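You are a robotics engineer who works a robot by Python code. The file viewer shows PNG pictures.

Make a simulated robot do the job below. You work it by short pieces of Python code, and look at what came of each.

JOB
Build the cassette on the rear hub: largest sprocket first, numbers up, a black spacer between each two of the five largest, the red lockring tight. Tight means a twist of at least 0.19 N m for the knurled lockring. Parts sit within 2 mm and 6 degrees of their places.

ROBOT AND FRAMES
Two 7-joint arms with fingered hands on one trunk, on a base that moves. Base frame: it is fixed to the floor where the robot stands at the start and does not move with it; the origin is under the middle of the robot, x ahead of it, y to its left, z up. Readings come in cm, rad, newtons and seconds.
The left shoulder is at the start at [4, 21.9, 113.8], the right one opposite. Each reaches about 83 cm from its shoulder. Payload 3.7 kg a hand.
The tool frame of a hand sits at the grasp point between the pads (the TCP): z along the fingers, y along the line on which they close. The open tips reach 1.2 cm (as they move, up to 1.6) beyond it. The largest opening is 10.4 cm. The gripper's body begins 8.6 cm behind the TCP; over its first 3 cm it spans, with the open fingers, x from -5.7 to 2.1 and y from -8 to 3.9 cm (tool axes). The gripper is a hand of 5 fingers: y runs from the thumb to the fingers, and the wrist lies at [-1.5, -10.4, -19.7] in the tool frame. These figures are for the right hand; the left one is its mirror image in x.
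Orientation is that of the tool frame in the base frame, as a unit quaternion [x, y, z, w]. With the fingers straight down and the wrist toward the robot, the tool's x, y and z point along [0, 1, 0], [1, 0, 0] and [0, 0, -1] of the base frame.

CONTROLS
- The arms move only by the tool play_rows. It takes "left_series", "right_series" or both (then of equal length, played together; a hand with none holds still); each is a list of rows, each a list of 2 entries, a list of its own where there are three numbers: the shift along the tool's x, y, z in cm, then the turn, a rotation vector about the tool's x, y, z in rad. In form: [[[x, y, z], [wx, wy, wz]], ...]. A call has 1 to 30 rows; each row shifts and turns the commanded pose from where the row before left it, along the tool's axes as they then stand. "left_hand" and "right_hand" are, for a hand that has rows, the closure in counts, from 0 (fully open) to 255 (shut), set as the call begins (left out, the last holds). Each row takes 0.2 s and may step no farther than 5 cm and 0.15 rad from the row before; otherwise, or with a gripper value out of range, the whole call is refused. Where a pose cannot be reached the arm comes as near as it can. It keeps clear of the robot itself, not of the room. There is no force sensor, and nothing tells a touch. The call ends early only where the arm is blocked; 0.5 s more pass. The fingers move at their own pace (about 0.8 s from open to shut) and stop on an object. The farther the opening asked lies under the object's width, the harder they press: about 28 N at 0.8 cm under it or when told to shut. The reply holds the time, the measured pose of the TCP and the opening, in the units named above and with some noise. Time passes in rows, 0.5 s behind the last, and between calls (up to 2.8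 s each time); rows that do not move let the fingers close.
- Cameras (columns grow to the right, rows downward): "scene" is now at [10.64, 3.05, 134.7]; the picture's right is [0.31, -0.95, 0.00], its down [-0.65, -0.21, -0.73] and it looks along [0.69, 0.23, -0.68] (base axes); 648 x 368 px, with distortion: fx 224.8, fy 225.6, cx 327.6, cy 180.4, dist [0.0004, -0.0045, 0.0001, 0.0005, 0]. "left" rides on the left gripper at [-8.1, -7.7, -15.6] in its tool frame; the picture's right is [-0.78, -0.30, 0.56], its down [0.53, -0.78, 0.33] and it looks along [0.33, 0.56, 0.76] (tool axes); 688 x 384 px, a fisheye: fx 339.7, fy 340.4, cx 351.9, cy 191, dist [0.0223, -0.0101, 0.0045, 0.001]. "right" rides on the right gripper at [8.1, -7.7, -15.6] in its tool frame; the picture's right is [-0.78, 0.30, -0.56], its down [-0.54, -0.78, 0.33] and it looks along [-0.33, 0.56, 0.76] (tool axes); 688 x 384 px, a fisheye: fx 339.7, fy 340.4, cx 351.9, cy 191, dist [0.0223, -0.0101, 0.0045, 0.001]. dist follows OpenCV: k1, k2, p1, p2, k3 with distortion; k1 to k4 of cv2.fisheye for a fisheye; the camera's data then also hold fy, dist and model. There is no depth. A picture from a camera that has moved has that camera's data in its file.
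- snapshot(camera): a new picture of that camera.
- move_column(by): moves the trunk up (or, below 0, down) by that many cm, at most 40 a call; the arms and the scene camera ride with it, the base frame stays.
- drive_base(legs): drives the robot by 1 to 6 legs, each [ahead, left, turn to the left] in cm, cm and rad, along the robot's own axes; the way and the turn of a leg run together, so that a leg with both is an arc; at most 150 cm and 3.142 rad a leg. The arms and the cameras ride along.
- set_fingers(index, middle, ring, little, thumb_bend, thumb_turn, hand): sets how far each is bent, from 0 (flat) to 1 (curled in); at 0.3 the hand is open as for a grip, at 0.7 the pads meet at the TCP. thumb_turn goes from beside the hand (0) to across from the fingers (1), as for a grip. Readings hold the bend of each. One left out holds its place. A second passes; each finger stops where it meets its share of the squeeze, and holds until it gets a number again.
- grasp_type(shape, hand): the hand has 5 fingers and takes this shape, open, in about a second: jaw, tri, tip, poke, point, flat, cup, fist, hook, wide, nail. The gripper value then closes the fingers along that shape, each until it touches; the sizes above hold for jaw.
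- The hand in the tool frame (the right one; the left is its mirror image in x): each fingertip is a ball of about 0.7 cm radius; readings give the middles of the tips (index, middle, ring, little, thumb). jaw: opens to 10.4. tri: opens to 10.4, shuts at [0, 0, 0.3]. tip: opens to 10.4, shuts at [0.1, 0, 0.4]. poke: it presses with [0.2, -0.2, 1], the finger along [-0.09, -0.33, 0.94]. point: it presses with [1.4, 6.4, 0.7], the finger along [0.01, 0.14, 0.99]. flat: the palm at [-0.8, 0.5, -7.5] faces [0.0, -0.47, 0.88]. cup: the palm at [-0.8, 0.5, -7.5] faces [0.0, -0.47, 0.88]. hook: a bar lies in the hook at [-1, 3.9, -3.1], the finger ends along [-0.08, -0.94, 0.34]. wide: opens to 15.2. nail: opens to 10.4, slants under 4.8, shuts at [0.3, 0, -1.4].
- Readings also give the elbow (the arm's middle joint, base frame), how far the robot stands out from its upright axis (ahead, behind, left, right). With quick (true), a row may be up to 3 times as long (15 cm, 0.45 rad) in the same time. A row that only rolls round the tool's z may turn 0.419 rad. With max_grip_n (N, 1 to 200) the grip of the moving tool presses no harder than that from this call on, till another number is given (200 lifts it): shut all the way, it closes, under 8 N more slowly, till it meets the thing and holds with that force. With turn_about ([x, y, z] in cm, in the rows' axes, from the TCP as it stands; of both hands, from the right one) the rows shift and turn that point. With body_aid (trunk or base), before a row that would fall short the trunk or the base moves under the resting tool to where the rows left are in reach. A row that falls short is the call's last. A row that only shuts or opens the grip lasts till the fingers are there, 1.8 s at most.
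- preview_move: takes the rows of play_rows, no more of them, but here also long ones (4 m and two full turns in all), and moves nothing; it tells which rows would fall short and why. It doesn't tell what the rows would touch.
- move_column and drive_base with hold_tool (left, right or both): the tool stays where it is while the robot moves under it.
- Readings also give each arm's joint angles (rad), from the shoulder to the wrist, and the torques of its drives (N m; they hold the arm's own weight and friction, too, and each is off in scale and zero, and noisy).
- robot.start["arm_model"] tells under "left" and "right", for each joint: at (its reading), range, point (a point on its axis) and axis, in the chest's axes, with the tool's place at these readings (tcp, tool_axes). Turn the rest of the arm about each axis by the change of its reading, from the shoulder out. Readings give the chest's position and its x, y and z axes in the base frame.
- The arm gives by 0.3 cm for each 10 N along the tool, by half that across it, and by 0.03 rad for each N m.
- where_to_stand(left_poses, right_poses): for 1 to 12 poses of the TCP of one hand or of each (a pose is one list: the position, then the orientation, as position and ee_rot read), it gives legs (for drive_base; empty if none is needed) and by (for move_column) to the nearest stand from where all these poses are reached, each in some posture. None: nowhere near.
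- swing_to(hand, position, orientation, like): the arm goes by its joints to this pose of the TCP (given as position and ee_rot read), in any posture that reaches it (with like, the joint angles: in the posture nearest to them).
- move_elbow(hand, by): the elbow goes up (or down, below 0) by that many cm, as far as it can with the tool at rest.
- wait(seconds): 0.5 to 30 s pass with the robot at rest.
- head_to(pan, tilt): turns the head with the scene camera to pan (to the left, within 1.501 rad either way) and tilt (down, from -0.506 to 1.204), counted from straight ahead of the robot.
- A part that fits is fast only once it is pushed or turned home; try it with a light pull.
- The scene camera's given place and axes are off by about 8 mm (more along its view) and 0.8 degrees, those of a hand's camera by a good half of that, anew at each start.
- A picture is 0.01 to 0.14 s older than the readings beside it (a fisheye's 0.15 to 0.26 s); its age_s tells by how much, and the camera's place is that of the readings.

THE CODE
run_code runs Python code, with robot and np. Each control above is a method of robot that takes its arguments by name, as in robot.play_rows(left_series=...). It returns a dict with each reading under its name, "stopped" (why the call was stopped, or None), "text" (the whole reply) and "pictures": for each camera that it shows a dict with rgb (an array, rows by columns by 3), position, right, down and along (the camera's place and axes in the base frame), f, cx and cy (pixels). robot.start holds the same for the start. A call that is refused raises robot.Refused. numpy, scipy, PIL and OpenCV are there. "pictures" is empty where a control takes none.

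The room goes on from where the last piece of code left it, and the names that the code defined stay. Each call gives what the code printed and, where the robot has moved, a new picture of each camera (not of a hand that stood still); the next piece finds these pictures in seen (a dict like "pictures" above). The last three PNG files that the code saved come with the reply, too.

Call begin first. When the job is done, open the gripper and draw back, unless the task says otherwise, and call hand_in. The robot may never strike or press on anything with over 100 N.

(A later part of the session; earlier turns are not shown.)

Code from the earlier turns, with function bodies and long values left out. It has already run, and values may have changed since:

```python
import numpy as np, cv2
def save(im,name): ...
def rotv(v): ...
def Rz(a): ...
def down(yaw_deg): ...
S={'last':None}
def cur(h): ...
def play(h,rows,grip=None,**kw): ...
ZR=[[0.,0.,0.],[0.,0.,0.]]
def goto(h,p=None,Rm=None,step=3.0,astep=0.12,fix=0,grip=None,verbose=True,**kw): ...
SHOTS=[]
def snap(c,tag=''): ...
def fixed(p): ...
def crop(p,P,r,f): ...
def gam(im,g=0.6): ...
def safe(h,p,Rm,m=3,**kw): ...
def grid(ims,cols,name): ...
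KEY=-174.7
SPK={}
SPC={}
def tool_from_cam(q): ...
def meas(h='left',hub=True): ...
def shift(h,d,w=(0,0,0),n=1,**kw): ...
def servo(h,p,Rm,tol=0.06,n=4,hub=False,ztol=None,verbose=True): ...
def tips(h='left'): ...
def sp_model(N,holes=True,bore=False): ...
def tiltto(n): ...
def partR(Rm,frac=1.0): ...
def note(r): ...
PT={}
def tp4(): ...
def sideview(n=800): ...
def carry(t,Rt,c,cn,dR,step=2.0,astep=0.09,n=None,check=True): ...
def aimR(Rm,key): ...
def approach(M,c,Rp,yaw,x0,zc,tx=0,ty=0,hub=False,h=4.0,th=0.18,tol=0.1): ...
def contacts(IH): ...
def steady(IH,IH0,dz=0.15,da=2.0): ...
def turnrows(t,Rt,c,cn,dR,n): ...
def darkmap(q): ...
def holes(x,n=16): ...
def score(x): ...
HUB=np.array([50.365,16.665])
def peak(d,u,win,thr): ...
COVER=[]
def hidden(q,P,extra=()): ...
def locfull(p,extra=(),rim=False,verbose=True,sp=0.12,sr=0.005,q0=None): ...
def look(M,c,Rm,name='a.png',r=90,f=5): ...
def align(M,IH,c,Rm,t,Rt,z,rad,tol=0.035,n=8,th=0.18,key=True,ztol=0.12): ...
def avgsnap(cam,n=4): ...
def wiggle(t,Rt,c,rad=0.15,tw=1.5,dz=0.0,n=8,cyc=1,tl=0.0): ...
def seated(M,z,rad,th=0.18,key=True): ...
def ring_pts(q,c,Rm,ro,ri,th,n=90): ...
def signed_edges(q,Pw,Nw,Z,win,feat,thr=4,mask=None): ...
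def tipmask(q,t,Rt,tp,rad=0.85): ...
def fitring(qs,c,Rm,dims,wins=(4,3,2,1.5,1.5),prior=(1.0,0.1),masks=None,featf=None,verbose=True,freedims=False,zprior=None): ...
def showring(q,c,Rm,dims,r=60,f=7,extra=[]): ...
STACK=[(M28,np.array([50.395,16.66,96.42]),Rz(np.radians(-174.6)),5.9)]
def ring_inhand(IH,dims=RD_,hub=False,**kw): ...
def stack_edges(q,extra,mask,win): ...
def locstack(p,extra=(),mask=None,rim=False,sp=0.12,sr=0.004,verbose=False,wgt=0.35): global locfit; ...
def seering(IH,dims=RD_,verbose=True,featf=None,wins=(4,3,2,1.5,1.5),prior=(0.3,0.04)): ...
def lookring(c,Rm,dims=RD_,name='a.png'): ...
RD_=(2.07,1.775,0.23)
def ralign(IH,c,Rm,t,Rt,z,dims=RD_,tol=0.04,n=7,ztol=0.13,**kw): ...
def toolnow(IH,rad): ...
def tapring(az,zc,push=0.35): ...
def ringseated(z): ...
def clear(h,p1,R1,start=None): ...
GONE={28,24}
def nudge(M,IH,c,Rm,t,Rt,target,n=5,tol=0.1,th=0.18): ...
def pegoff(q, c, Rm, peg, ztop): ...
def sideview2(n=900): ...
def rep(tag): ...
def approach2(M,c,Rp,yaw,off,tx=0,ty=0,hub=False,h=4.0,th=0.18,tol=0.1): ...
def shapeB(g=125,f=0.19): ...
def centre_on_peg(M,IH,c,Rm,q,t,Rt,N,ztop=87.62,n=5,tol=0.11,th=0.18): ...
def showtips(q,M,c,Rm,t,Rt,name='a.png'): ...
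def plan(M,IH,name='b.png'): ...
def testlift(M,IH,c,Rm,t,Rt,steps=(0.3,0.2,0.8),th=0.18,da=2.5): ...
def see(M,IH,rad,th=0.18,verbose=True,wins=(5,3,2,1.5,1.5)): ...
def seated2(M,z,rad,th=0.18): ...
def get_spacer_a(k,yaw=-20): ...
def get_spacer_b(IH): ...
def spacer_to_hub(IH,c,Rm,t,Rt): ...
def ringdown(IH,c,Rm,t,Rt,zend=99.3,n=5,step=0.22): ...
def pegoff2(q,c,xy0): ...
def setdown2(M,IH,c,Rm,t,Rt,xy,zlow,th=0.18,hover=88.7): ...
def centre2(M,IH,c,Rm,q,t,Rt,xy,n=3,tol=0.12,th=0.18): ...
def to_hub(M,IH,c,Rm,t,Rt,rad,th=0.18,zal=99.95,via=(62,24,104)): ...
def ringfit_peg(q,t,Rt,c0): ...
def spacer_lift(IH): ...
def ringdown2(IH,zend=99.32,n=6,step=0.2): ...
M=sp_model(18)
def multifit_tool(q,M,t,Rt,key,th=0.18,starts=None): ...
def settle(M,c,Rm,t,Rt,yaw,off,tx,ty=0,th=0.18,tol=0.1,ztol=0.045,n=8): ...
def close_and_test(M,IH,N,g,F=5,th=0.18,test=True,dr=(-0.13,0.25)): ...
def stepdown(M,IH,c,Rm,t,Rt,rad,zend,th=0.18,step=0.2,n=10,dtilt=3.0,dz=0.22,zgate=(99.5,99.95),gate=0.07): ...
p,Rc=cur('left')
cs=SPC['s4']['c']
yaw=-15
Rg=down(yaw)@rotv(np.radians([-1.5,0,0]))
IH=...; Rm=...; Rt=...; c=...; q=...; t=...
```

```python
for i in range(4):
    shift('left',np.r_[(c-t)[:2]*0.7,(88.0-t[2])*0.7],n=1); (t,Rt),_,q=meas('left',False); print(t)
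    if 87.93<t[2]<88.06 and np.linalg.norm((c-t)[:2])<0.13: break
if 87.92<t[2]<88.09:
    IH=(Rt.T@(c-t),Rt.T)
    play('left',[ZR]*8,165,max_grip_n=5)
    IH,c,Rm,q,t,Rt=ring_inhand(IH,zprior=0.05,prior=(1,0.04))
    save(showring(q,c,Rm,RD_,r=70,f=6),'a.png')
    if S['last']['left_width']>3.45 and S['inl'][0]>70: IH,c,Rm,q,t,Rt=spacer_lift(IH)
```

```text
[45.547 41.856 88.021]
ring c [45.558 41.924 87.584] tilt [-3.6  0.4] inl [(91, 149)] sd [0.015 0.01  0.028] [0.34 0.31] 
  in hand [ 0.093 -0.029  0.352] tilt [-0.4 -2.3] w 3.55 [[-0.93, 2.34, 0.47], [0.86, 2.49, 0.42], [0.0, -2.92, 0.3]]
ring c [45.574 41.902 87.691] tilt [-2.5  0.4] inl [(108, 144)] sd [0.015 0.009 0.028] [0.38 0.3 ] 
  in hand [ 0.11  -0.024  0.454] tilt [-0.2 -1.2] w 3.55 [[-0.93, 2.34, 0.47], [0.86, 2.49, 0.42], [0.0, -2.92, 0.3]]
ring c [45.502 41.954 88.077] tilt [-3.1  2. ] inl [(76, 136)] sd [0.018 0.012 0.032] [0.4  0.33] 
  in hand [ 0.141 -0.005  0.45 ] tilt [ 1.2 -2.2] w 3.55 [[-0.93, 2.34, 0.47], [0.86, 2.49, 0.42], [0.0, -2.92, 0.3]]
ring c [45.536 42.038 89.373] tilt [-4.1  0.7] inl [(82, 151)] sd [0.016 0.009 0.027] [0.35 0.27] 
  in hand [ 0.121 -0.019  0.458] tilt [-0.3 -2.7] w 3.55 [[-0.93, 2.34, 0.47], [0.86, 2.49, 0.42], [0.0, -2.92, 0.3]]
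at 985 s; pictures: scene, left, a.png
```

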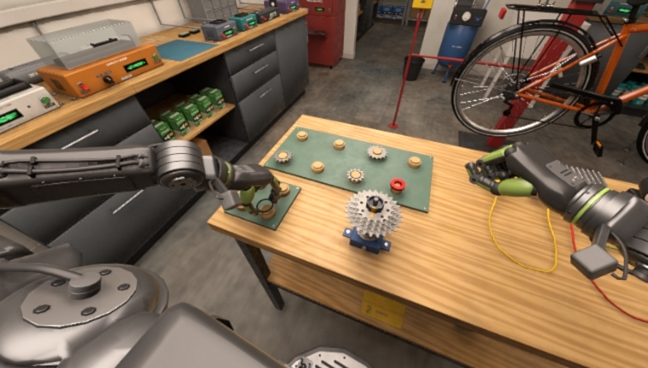

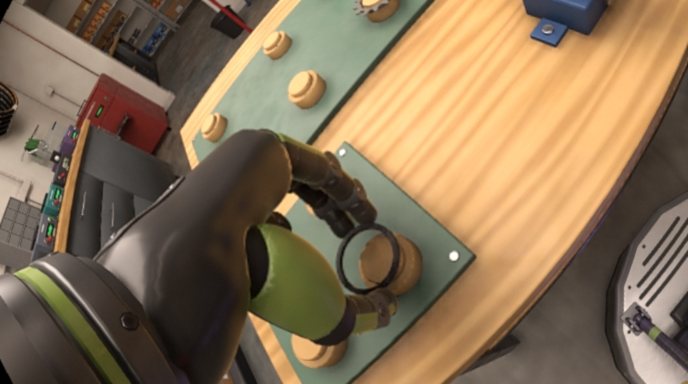

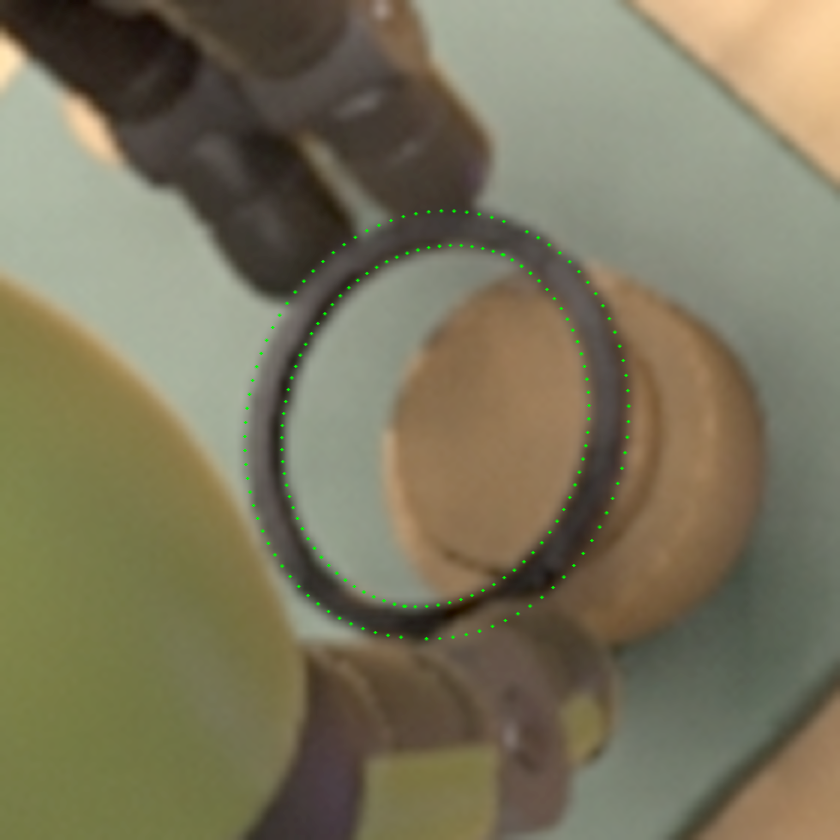

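```python
w0=S['last']['left_width']; note(robot.wait(seconds=2)); IH,c,Rm,q,t,Rt=ring_inhand(IH,zprior=0.05,prior=(0.3,0.04))
if abs(S['last']['left_width']-w0)<0.15 and S['inl'][0]>65:
    IH=(np.array([0.06,-0.1,0.28]),tiltto(np.array([0,0,1.]))@IH[1]); c=t+Rt@IH[0]
    IH,c,Rm,t,Rt=spacer_to_hub(IH,c,Rm,t,Rt)
```

```text
ring c [45.545 42.036 89.342] tilt [-4.1  0.5] inl [(83, 152)] sd [0.016 0.009 0.027] [0.37 0.27] 
  in hand [ 0.118 -0.016  0.454] tilt [-0.5 -2.6] w 3.55 [[-0.93, 2.34, 0.47], [0.86, 2.49, 0.42], [0.0, -2.92, 0.3]]
off [0.059 0.111] z 102.52 tilt [-2.9  2. ] | in hand [ 0.11 -0.04  0.37] [ 0.  -1.8] inl [74, 36] w 3.55
off [-0.099  0.124] z 101.42 tilt [ 1.7 -1.8] | in hand [ 0.03 -0.1   0.27] [-0.2  0.6] inl [103, 108] w 3.55
off [0.021 0.017] z 101.09 tilt [ 1.4 -0.5] | in hand [ 0.02 -0.1   0.23] [0.  1.5] inl [90, 106] w 3.55
aligned
off [-0.026 -0.099] z 100.15 tilt [ 0.7 -0.9] | in hand [ 0.   -0.1   0.22] [-0.6  1.6] inl [82, 95] w 3.55
off [0.106 0.017] z 99.84 tilt [ 0.2 -0.9] | in hand [ 0.02 -0.09  0.29] [-0.9  1.3] inl [93, 71] w 3.55
off [0.058 0.043] z 99.91 tilt [-0.  -0.4] | in hand [ 0.03 -0.09  0.31] [-0.6  0.7] inl [99, 84] w 3.55
off [-0.002 -0.009] z 99.91 tilt [ 0.5 -2.8] | in hand [ 0.04 -0.05  0.37] [-2.4  2.4] inl [84, 80] w 3.55
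off [-0.042  0.07 ] z 100.10 tilt [0.4 1. ] | in hand [ 0.04 -0.06  0.31] [-1.1  1.9] inl [90, 89] w 3.55
off [-0.004  0.013] z 100.03 tilt [0.9 0.6] | in hand [ 0.05 -0.04  0.34] [-1.4  2.9] inl [82, 90] w 3.55
aligned
at 999 s; pictures: scene, left, a.png
```

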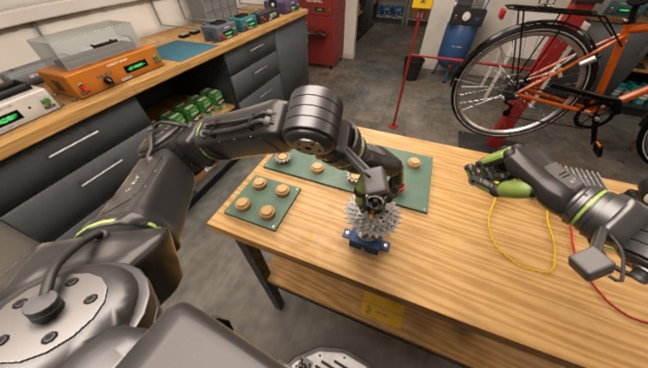

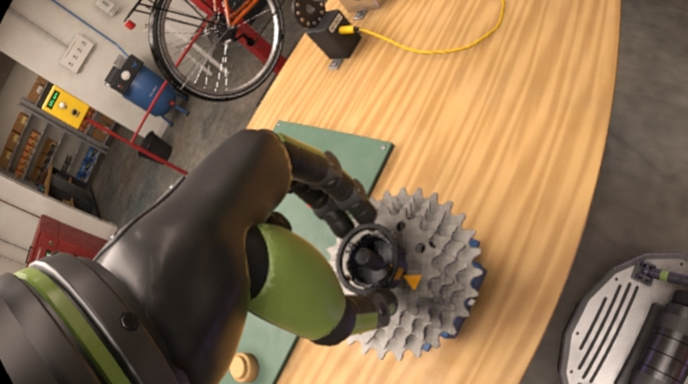

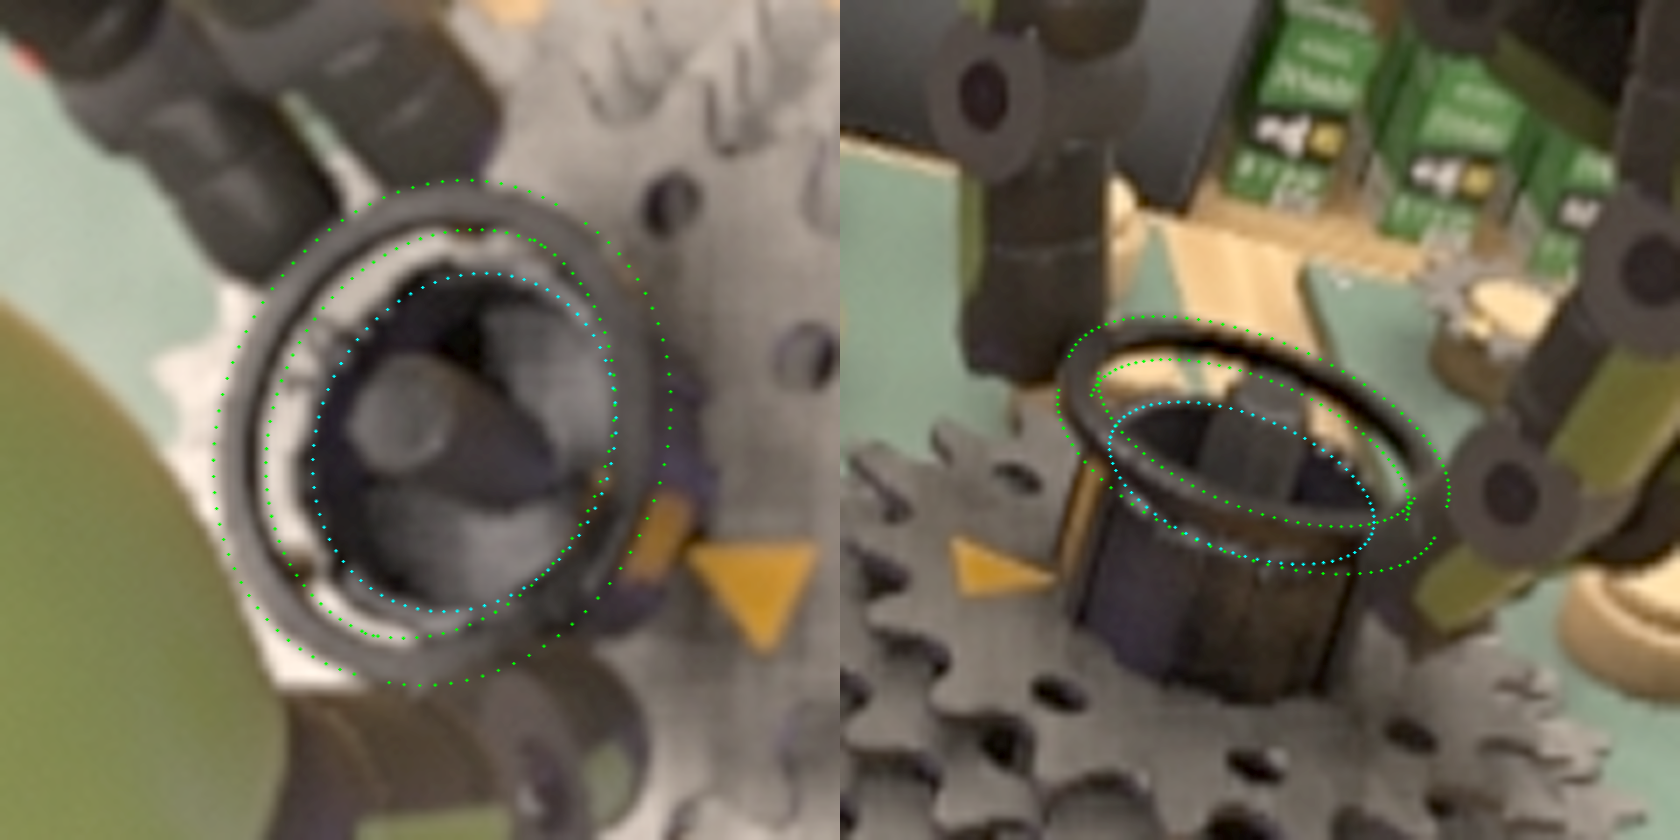

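```python
c,t,Rt=ringdown2(IH,n=8)
```

```text
off [-0.011  0.014] z 100.04 w 3.55
off [ 0.003 -0.041] z 99.90 w 3.55
off [-0.015 -0.025] z 99.77 w 3.55
off [-0.024 -0.066] z 99.58 w 3.55
off [-0.038 -0.084] z 99.34 w 3.5
off [-0.047 -0.091] z 99.26 w 3.5
at 1001 s; pictures: scene, left, a.png
```

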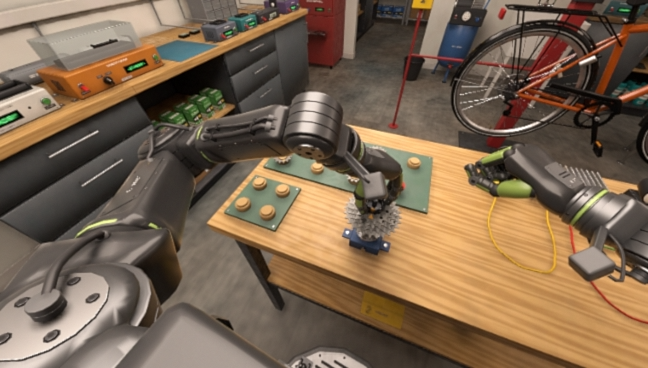

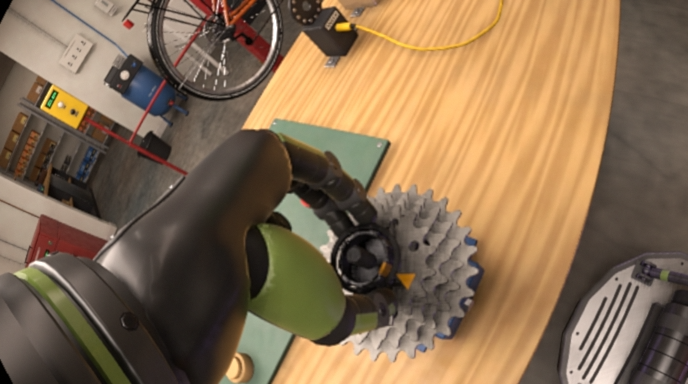

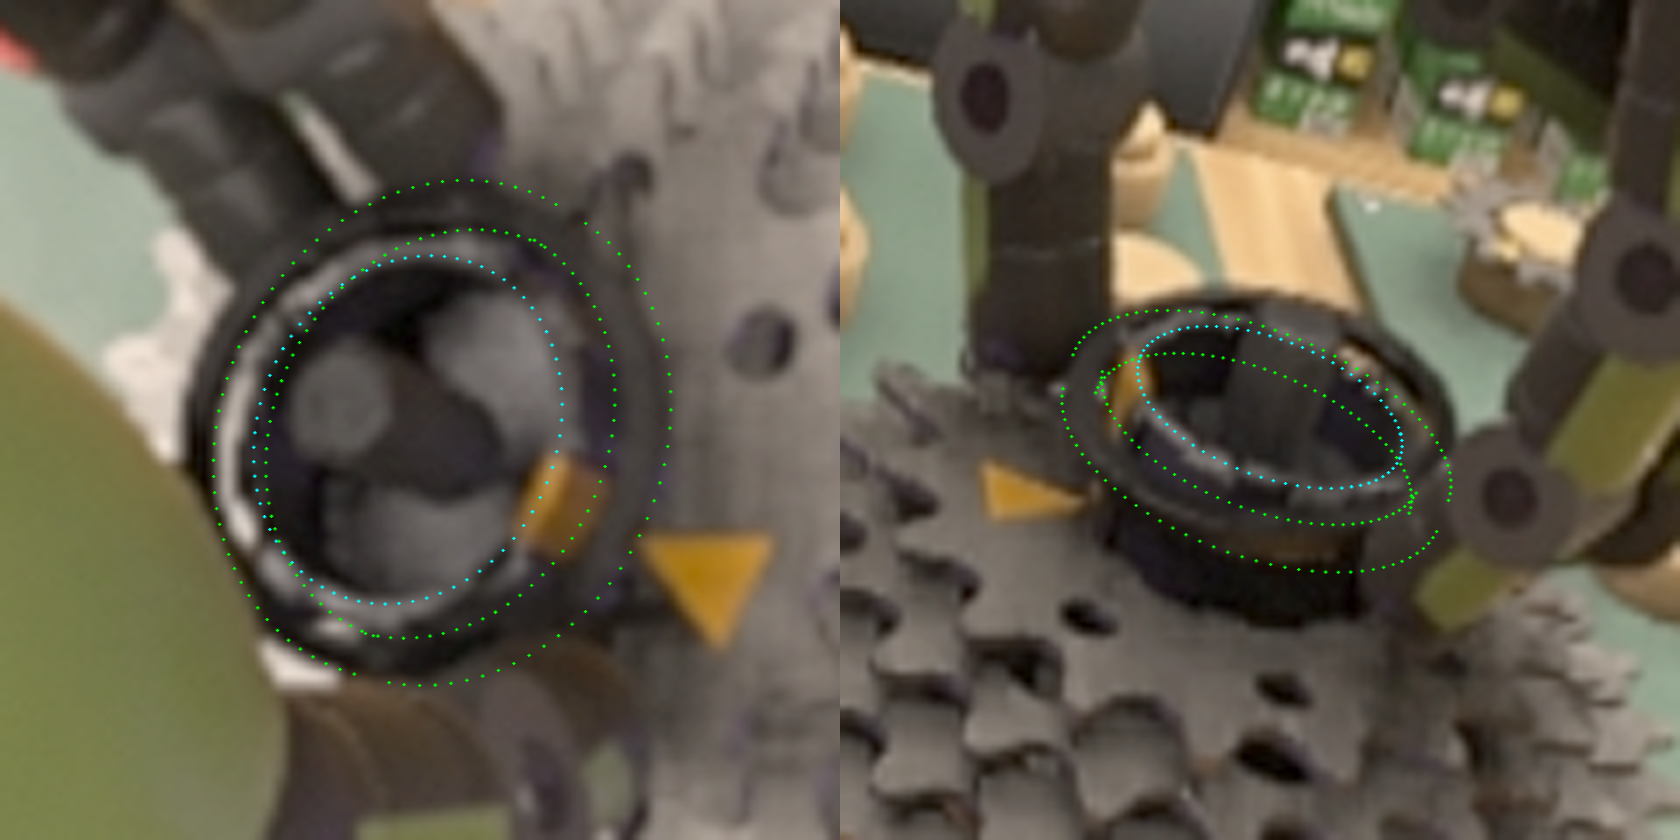

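```python
az=np.radians(58)
shift('left',[0.16*np.cos(az),0.16*np.sin(az),0.03],n=1)
t,Rt,c=toolnow(IH,2.1); print('off',(c[:2]-HUB).round(3),'z %.2f'%c[2],'w',S['last']['left_width'])
S['qo']=locstack(snap('right'),[(c,2.1)]); lookring(c,Rt@IH[1])
```

```text
off [0.135 0.06 ] z 99.34 w 3.49
at 1002 s; pictures: scene, a.png
```

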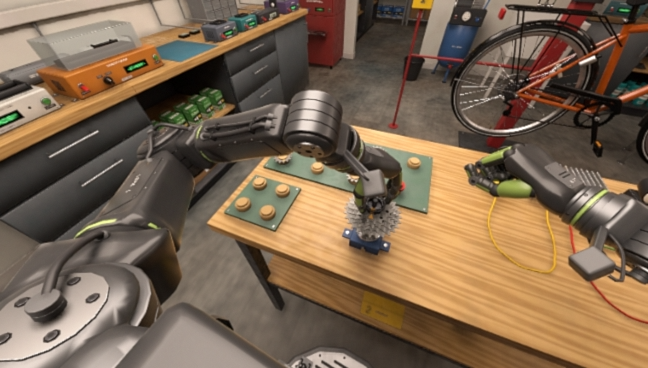

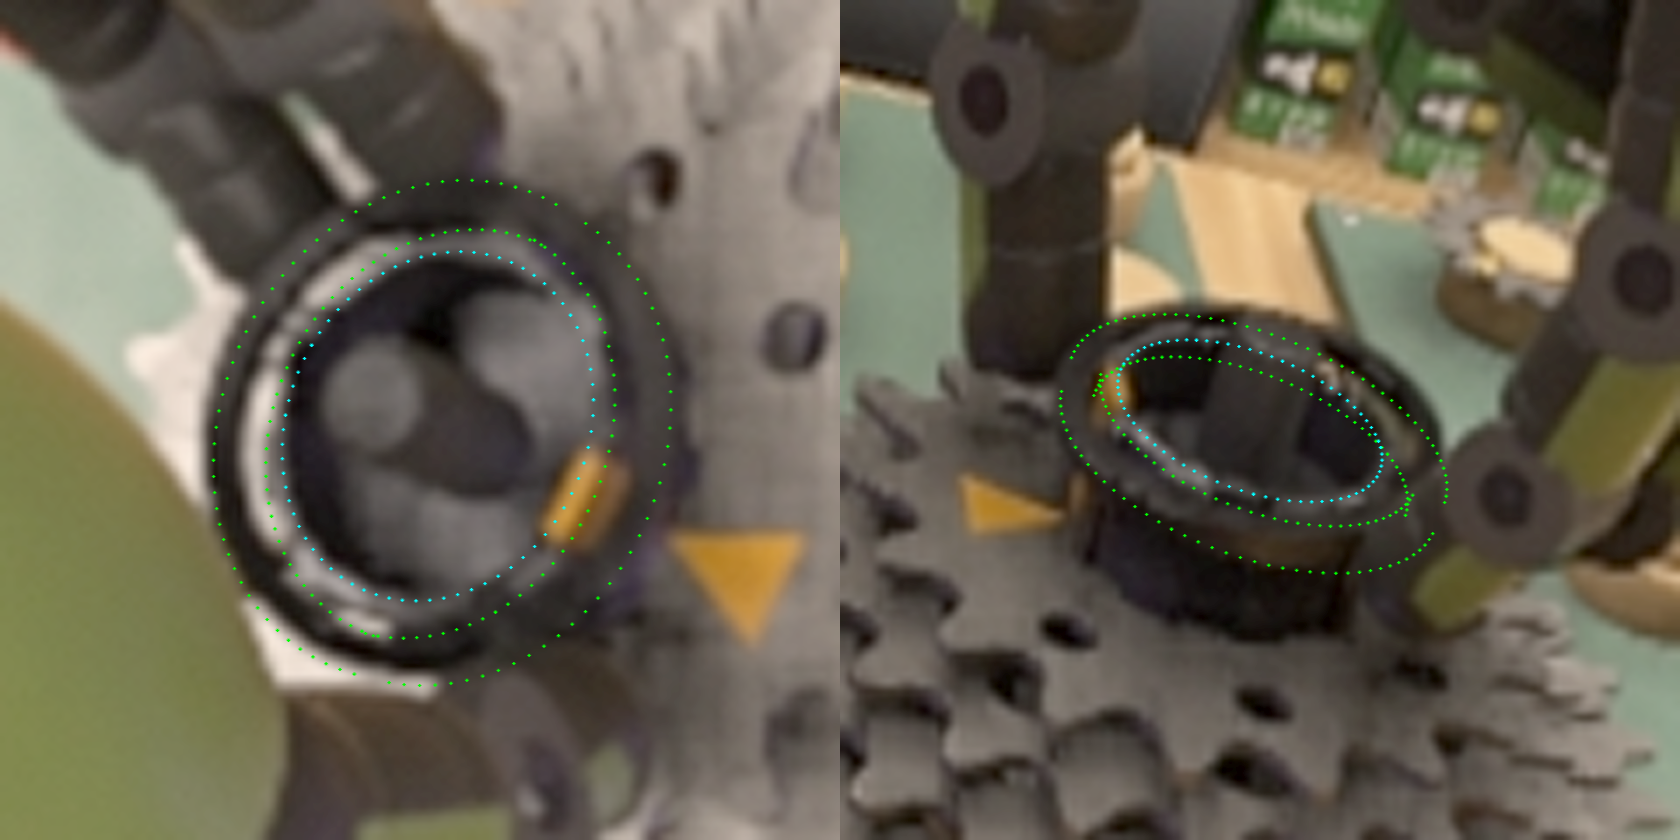

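```python
shift('left',[-0.04,-0.01,-0.14],n=1)
t,Rt,c=toolnow(IH,2.1); print('off',(c[:2]-HUB).round(3),'z %.2f'%c[2],'w',S['last']['left_width'])
S['qo']=locstack(snap('right'),[(c,2.1)]); lookring(c,Rt@IH[1],name='b.png')
play('left',[ZR]*6,125)
shift('left',[0,0,2.5],n=3)
c,Rm=ringseated(98.26)
```

```text
off [0.196 0.115] z 99.31 w 3.49
ring c [50.359 16.66  98.222] tilt [-0.1  0.3] inl [(65, 84), (59, 72)] sd [0.004 0.004 0.007] [0.24 0.21]
at 1005 s; pictures: scene, left, b.png, a.png
```

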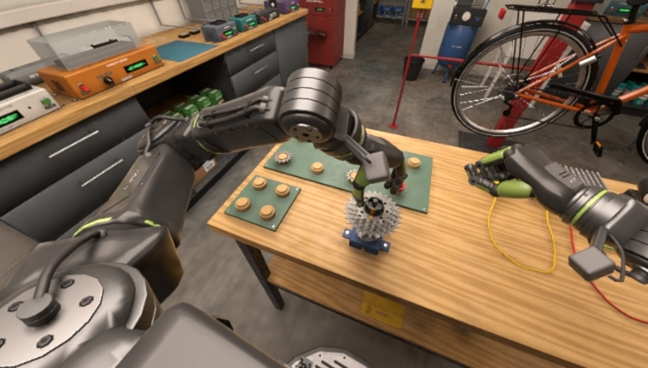

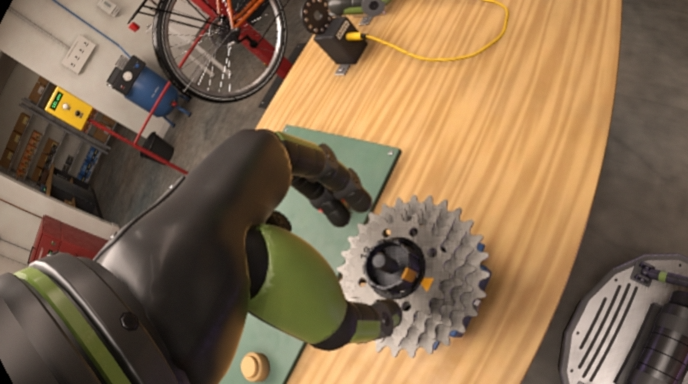

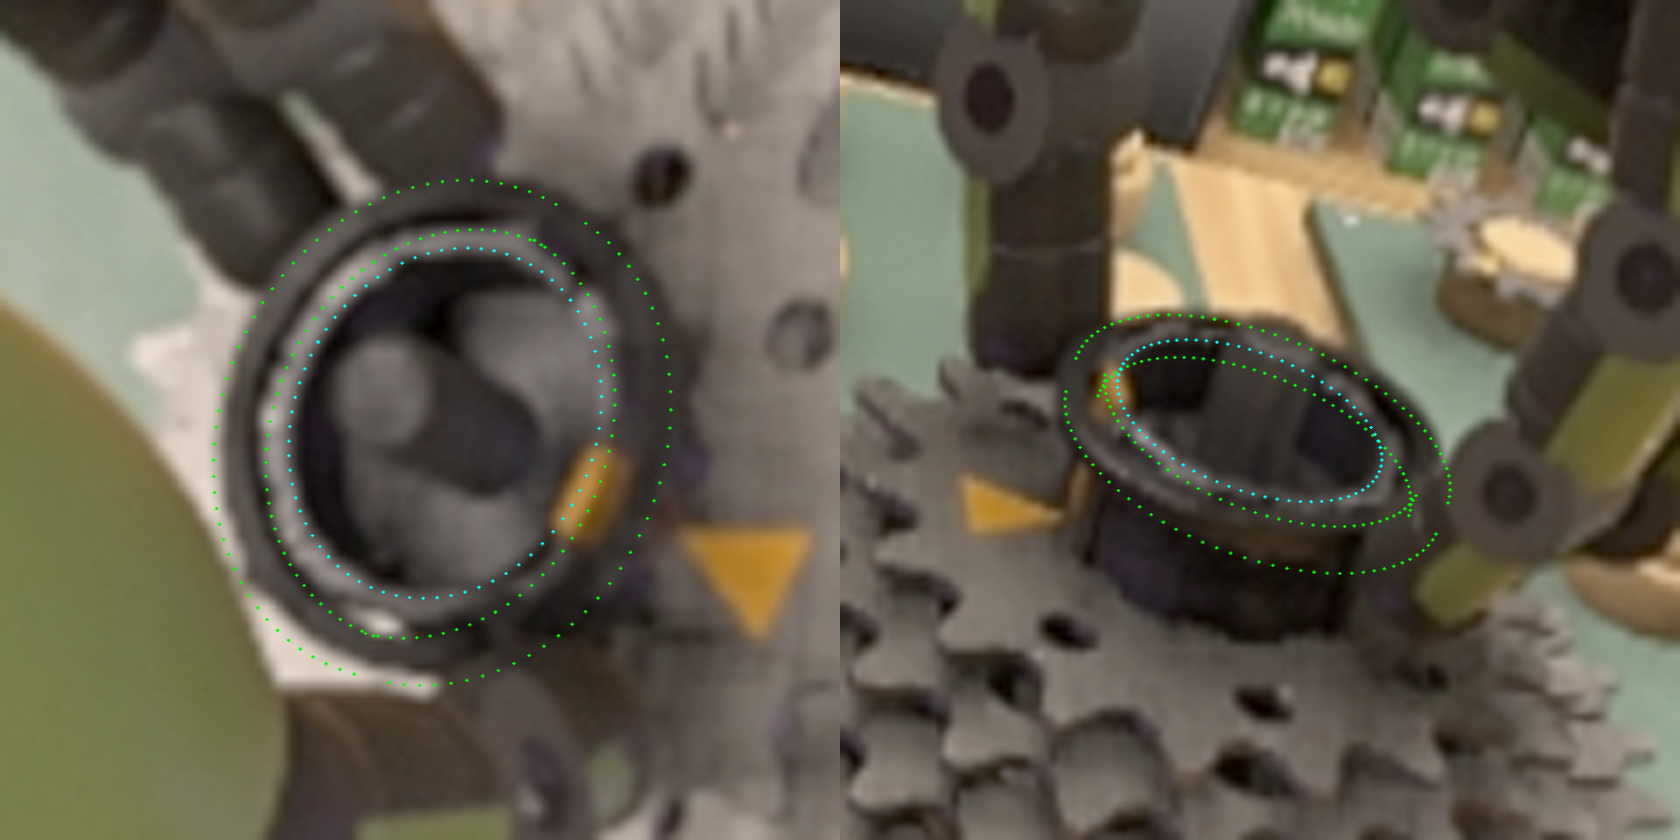

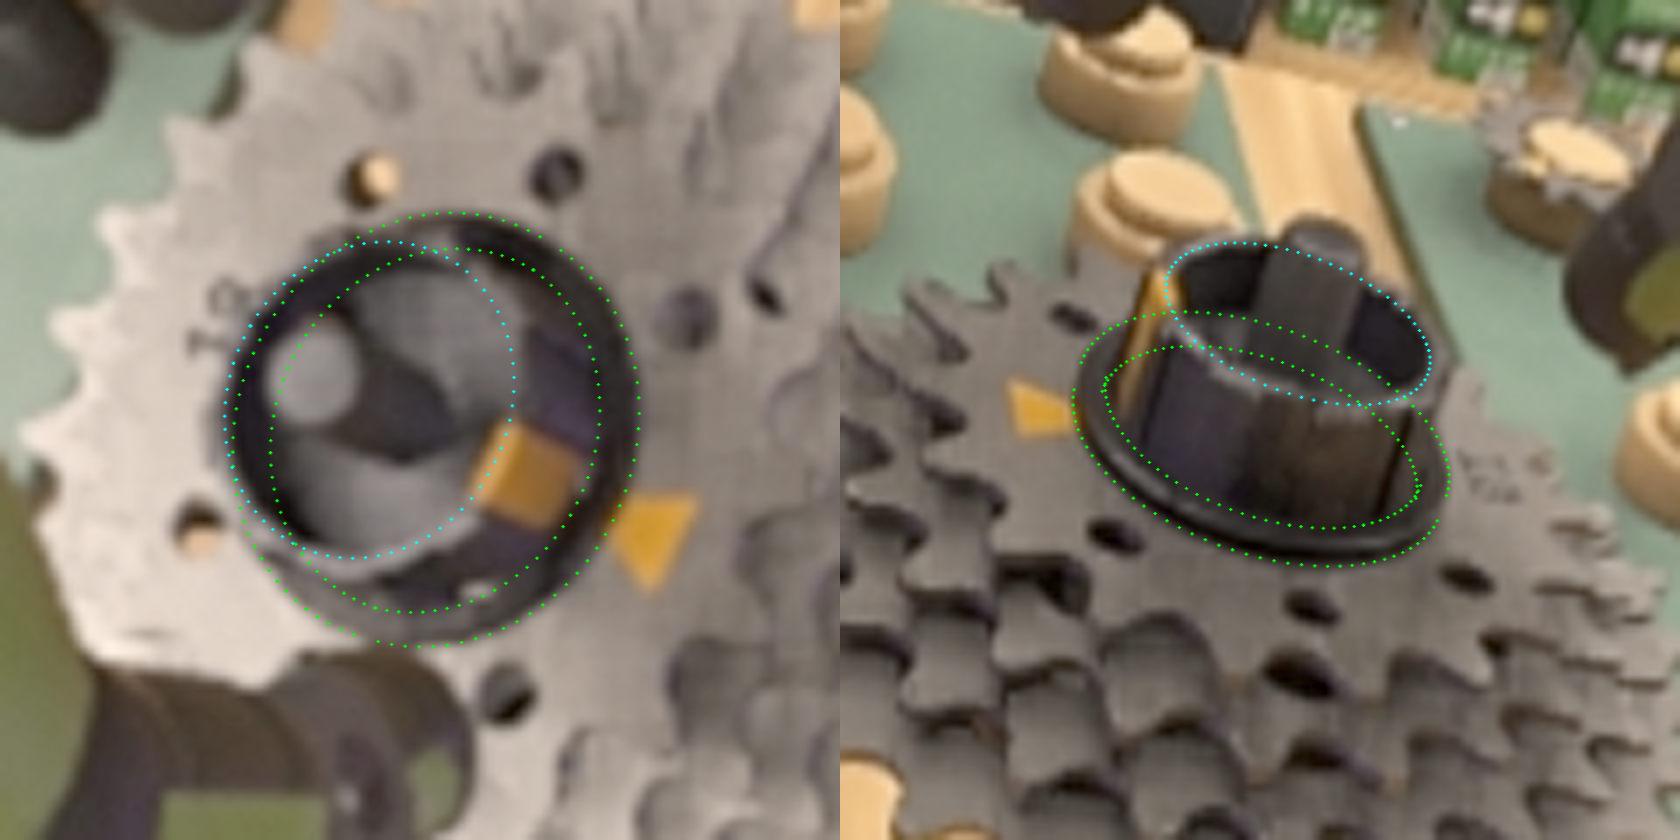

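```python
M=sp_model(16); GONE.add(16)
p,Rc=cur('left'); goto('left',np.r_[p[:2],105.5],Rc,step=1.5,verbose=False)
play('left',[ZR]*4,50,max_grip_n=30); print(tips()[[0,1,4]].round(2).tolist())
c=SPK[16]['c'].copy(); c[2]=87.62; Rm=Rz(np.radians(178.3)); yaw=-30
assert safe('left',[64,22,103],down(yaw),m=1.0) is not None
assert safe('left',[79,24,94],down(yaw),m=1.0) is not None
IH,c,Rm,q,t,Rt=approach2(M,c,Rm,yaw,[0.03,0.0,0.235],1.7,0)
IH,c,Rm,q,t,Rt=settle(M,c,Rm,t,Rt,yaw,[0.03,0.0,0.235],1.7); print(pegoff2(q,c,PT[16][:2]))
showtips(q,M,c,Rm,t,Rt)
```

```text
[[-0.92, 4.9, 0.44], [0.79, 4.79, 0.39], [0.06, -5.08, 0.3]]
left at [ 63.96  22.17 102.75] err [-0.04  0.17 -0.25] [-0.004  0.002 -0.003] q [ 1.361  0.738 -1.     1.819  1.227 -1.44   0.445] w 8.58
left at [79.05 23.85 94.04] err [ 0.05 -0.15  0.04] [0.002 0.001 0.004] q [ 1.321  0.452 -1.04   1.066  1.173 -1.166 -0.023] w 8.58
approach 0 part [80.383 23.899 87.606] 178.4 in hand [0.043 0.053 0.233] [0.2 1.9]
fit c [80.379 23.897 87.604] tilt [ 0.26 -0.09] key 178.4 inl [(83, 95)] sd [0.021 0.006 0.03 ] [0.28 0.24 0.1 ]
settle 0 TCP [80.309 23.889 87.835] in hand [0.041 0.05  0.233] [0.2 1.9]
  r [4.95 4.92 2.57 5.13] depth [-0.04 -0.04 -5.71  0.14] bend [0.38, 0.38, 0.95, 0.96, 0.37, 0.98]
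(array([0.036, 0.013]), array([80.342, 23.883, 88.   ]), 64)
at 1014 s; pictures: scene, left, a.png
```

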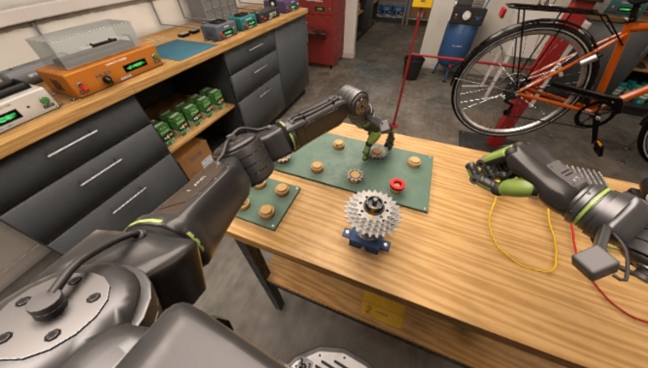

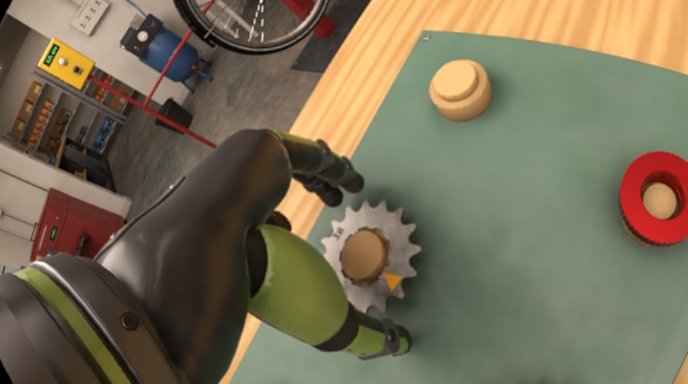

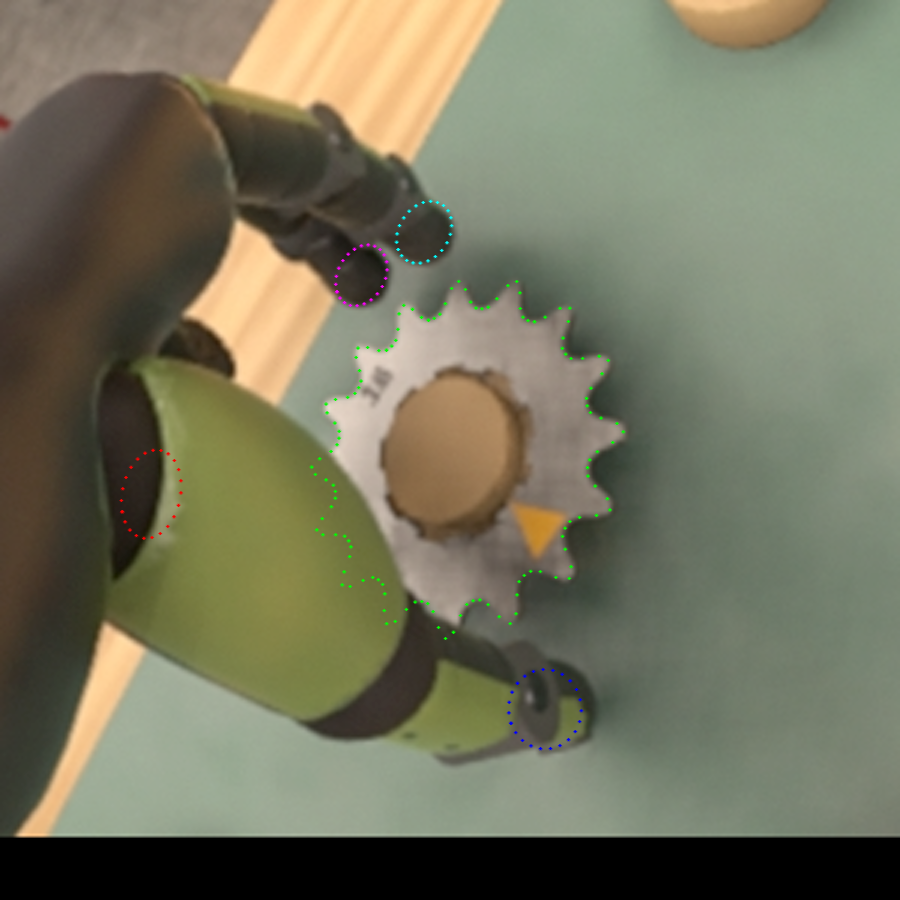

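```python
ok,IH,c,Rm,q,t,Rt=close_and_test(M,IH,16,119,F=5)
```

```text
fit c [80.264 24.014 87.715] tilt [ 2.21 -0.89] key 178.41 inl [(77, 89)] sd [0.02  0.006 0.027] [0.25 0.21 0.1 ]
  in hand [ 0.117 -0.106  0.027] tilt [0.44 3.92] w 6.12
  r [3.97 3.8  2.45 3.9 ] depth [ 0.06  0.01 -6.43  0.51] bend [0.47, 0.47, 1.0, 1.0, 0.46, 1.0]
fit c [80.241 24.    87.754] tilt [ 2.72 -1.03] key 178.73 inl [(81, 90)] sd [0.027 0.007 0.038] [0.26 0.25 0.11]
  in hand [ 0.087 -0.114 -0.014] tilt [0.58 4.43] w 6.11
  r [3.97 3.82 2.48 3.95] depth [ 0.06  0.02 -6.38  0.52] bend [0.47, 0.47, 1.0, 1.0, 0.46, 1.0]
[[-0.82, 3.73, 0.43], [0.77, 3.62, 0.39], [0.0, -4.1, 0.29]]
  drift 0.052 0.62 OK
plate-peg [-0.083  0.102] 60
fit c [80.871 24.019 87.387] tilt [ 7.83 -6.41] key -179.55 inl [(42, 60)] sd [0.105 0.015 0.167] [0.65 0.84 0.23]
  in hand [0.434 0.313 0.463] tilt [-1.64 11.46] w 5.5
  r [3.24 2.92 3.08 4.02] depth [-0.81 -0.76 -6.53  0.5 ] bend [0.5, 0.5, 1.0, 1.0, 0.48, 1.0]
plate-peg [0.583 0.103] 64
fit c [81.01  24.054 87.642] tilt [10.26 -8.37] key -179.88 inl [(31, 53)] sd [0.107 0.017 0.164] [0.64 0.65 0.21]
  in hand [0.483 0.304 0.383] tilt [-2.13 14.48] w 5.56
  r [3.21 3.03 3.33 4.09] depth [-0.91 -0.84 -5.63  0.86] bend [0.49, 0.49, 0.96, 0.97, 0.48, 1.0]
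  drift 0.094 3.2 OK
fit c [80.901 24.054 87.976] tilt [10.56 -8.58] key -179.66 inl [(35, 54)] sd [0.111 0.017 0.167] [0.57 0.65 0.2 ]
  in hand [0.436 0.254 0.265] tilt [-2.15 15.  ] w 5.56
  r [3.26 3.11 3.34 4.  ] depth [-0.84 -0.76 -5.5   1.  ] bend [0.49, 0.49, 0.96, 0.97, 0.48, 1.0]
  drift 0.206 3.72 UNSTEADY
fit c [80.879 23.943 87.497] tilt [10.  -8.5] key -179.87 inl [(33, 57)] sd [0.113 0.018 0.172] [0.63 0.67 0.22]
  in hand [0.487 0.311 0.398] tilt [-2.37 14.47] w 5.56
  r [3.2  3.02 3.35 4.1 ] depth [-0.93 -0.85 -5.63  0.84] bend [0.49, 0.49, 0.96, 0.97, 0.48, 1.0]
ok False
at 1022 s; pictures: scene, left, a.png
```

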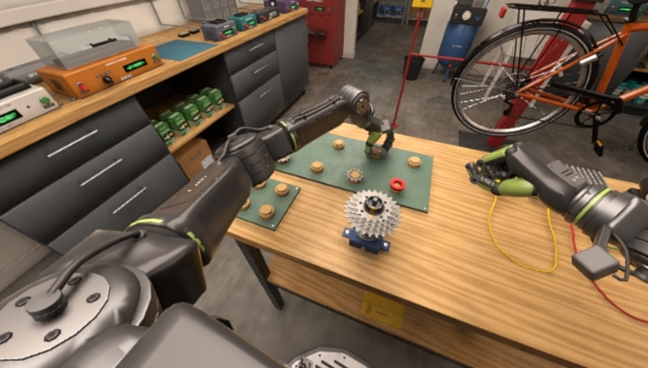

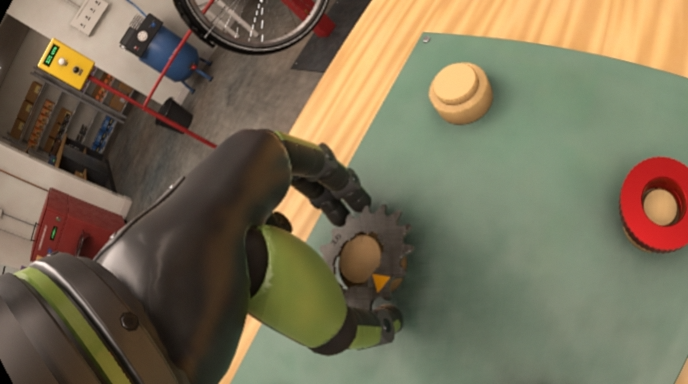

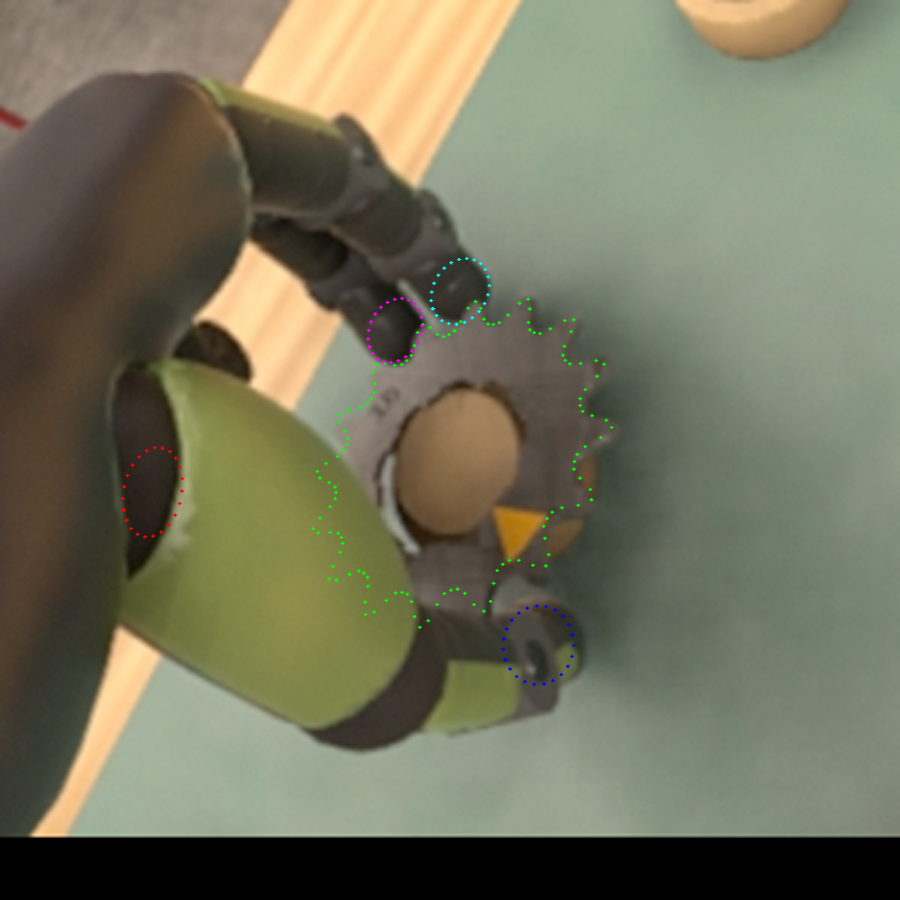

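```python
(t,Rt),_,q=meas('left',False)
st=[((x,y,z),(ax,ay)) for x,y,z in ((0.1,-0.1,-0.3),(0.2,0.1,0.0),(0.0,-0.2,-0.6)) for ax,ay in ((-2,15),(-2,22),(-8,20),(4,20),(-2,28))]
IH,c,Rm=multifit_tool(q,M,t,Rt,179,starts=st); contacts(IH); print(pegoff2(q,c,PT[16][:2])); print(tips().round(2).tolist(),t)
showtips(q,M,c,Rm,t,Rt)
L=[p for p in SHOTS if p['cam']=='left']; ims=[]
for p in L[-7:-1]:
    q_=fixed(p); tt,RR=tool_from_cam(q_); im,_=crop(q_,tt,75,4); ims.append(gam(im,0.7))
grid(ims,3,'b.png')
```

```text
fit c [80.095 23.916 88.503] tilt [12.86 -6.39] key -179.06 inl [(51, 72)] sd [0.057 0.012 0.077] [0.44 0.39 0.21]
  in hand [ 0.07  -0.341 -0.633] [ 0.9 15.9]
  r [3.91 3.96 2.91 3.13] depth [-0.12 -0.14 -4.88  1.78] bend [0.49, 0.49, 0.96, 0.97, 0.48, 1.0]
(array([-0.226, -0.025]), array([80.321, 23.941, 88.   ]), 61)
[[-0.92, 3.31, 0.37], [0.8, 3.41, 0.41], [2.48, -0.69, -5.68], [3.71, -0.83, -6.32], [0.03, -3.87, 0.29]] [80.373 23.678 87.88 ]
at 1022 s; pictures: a.png, b.png
```

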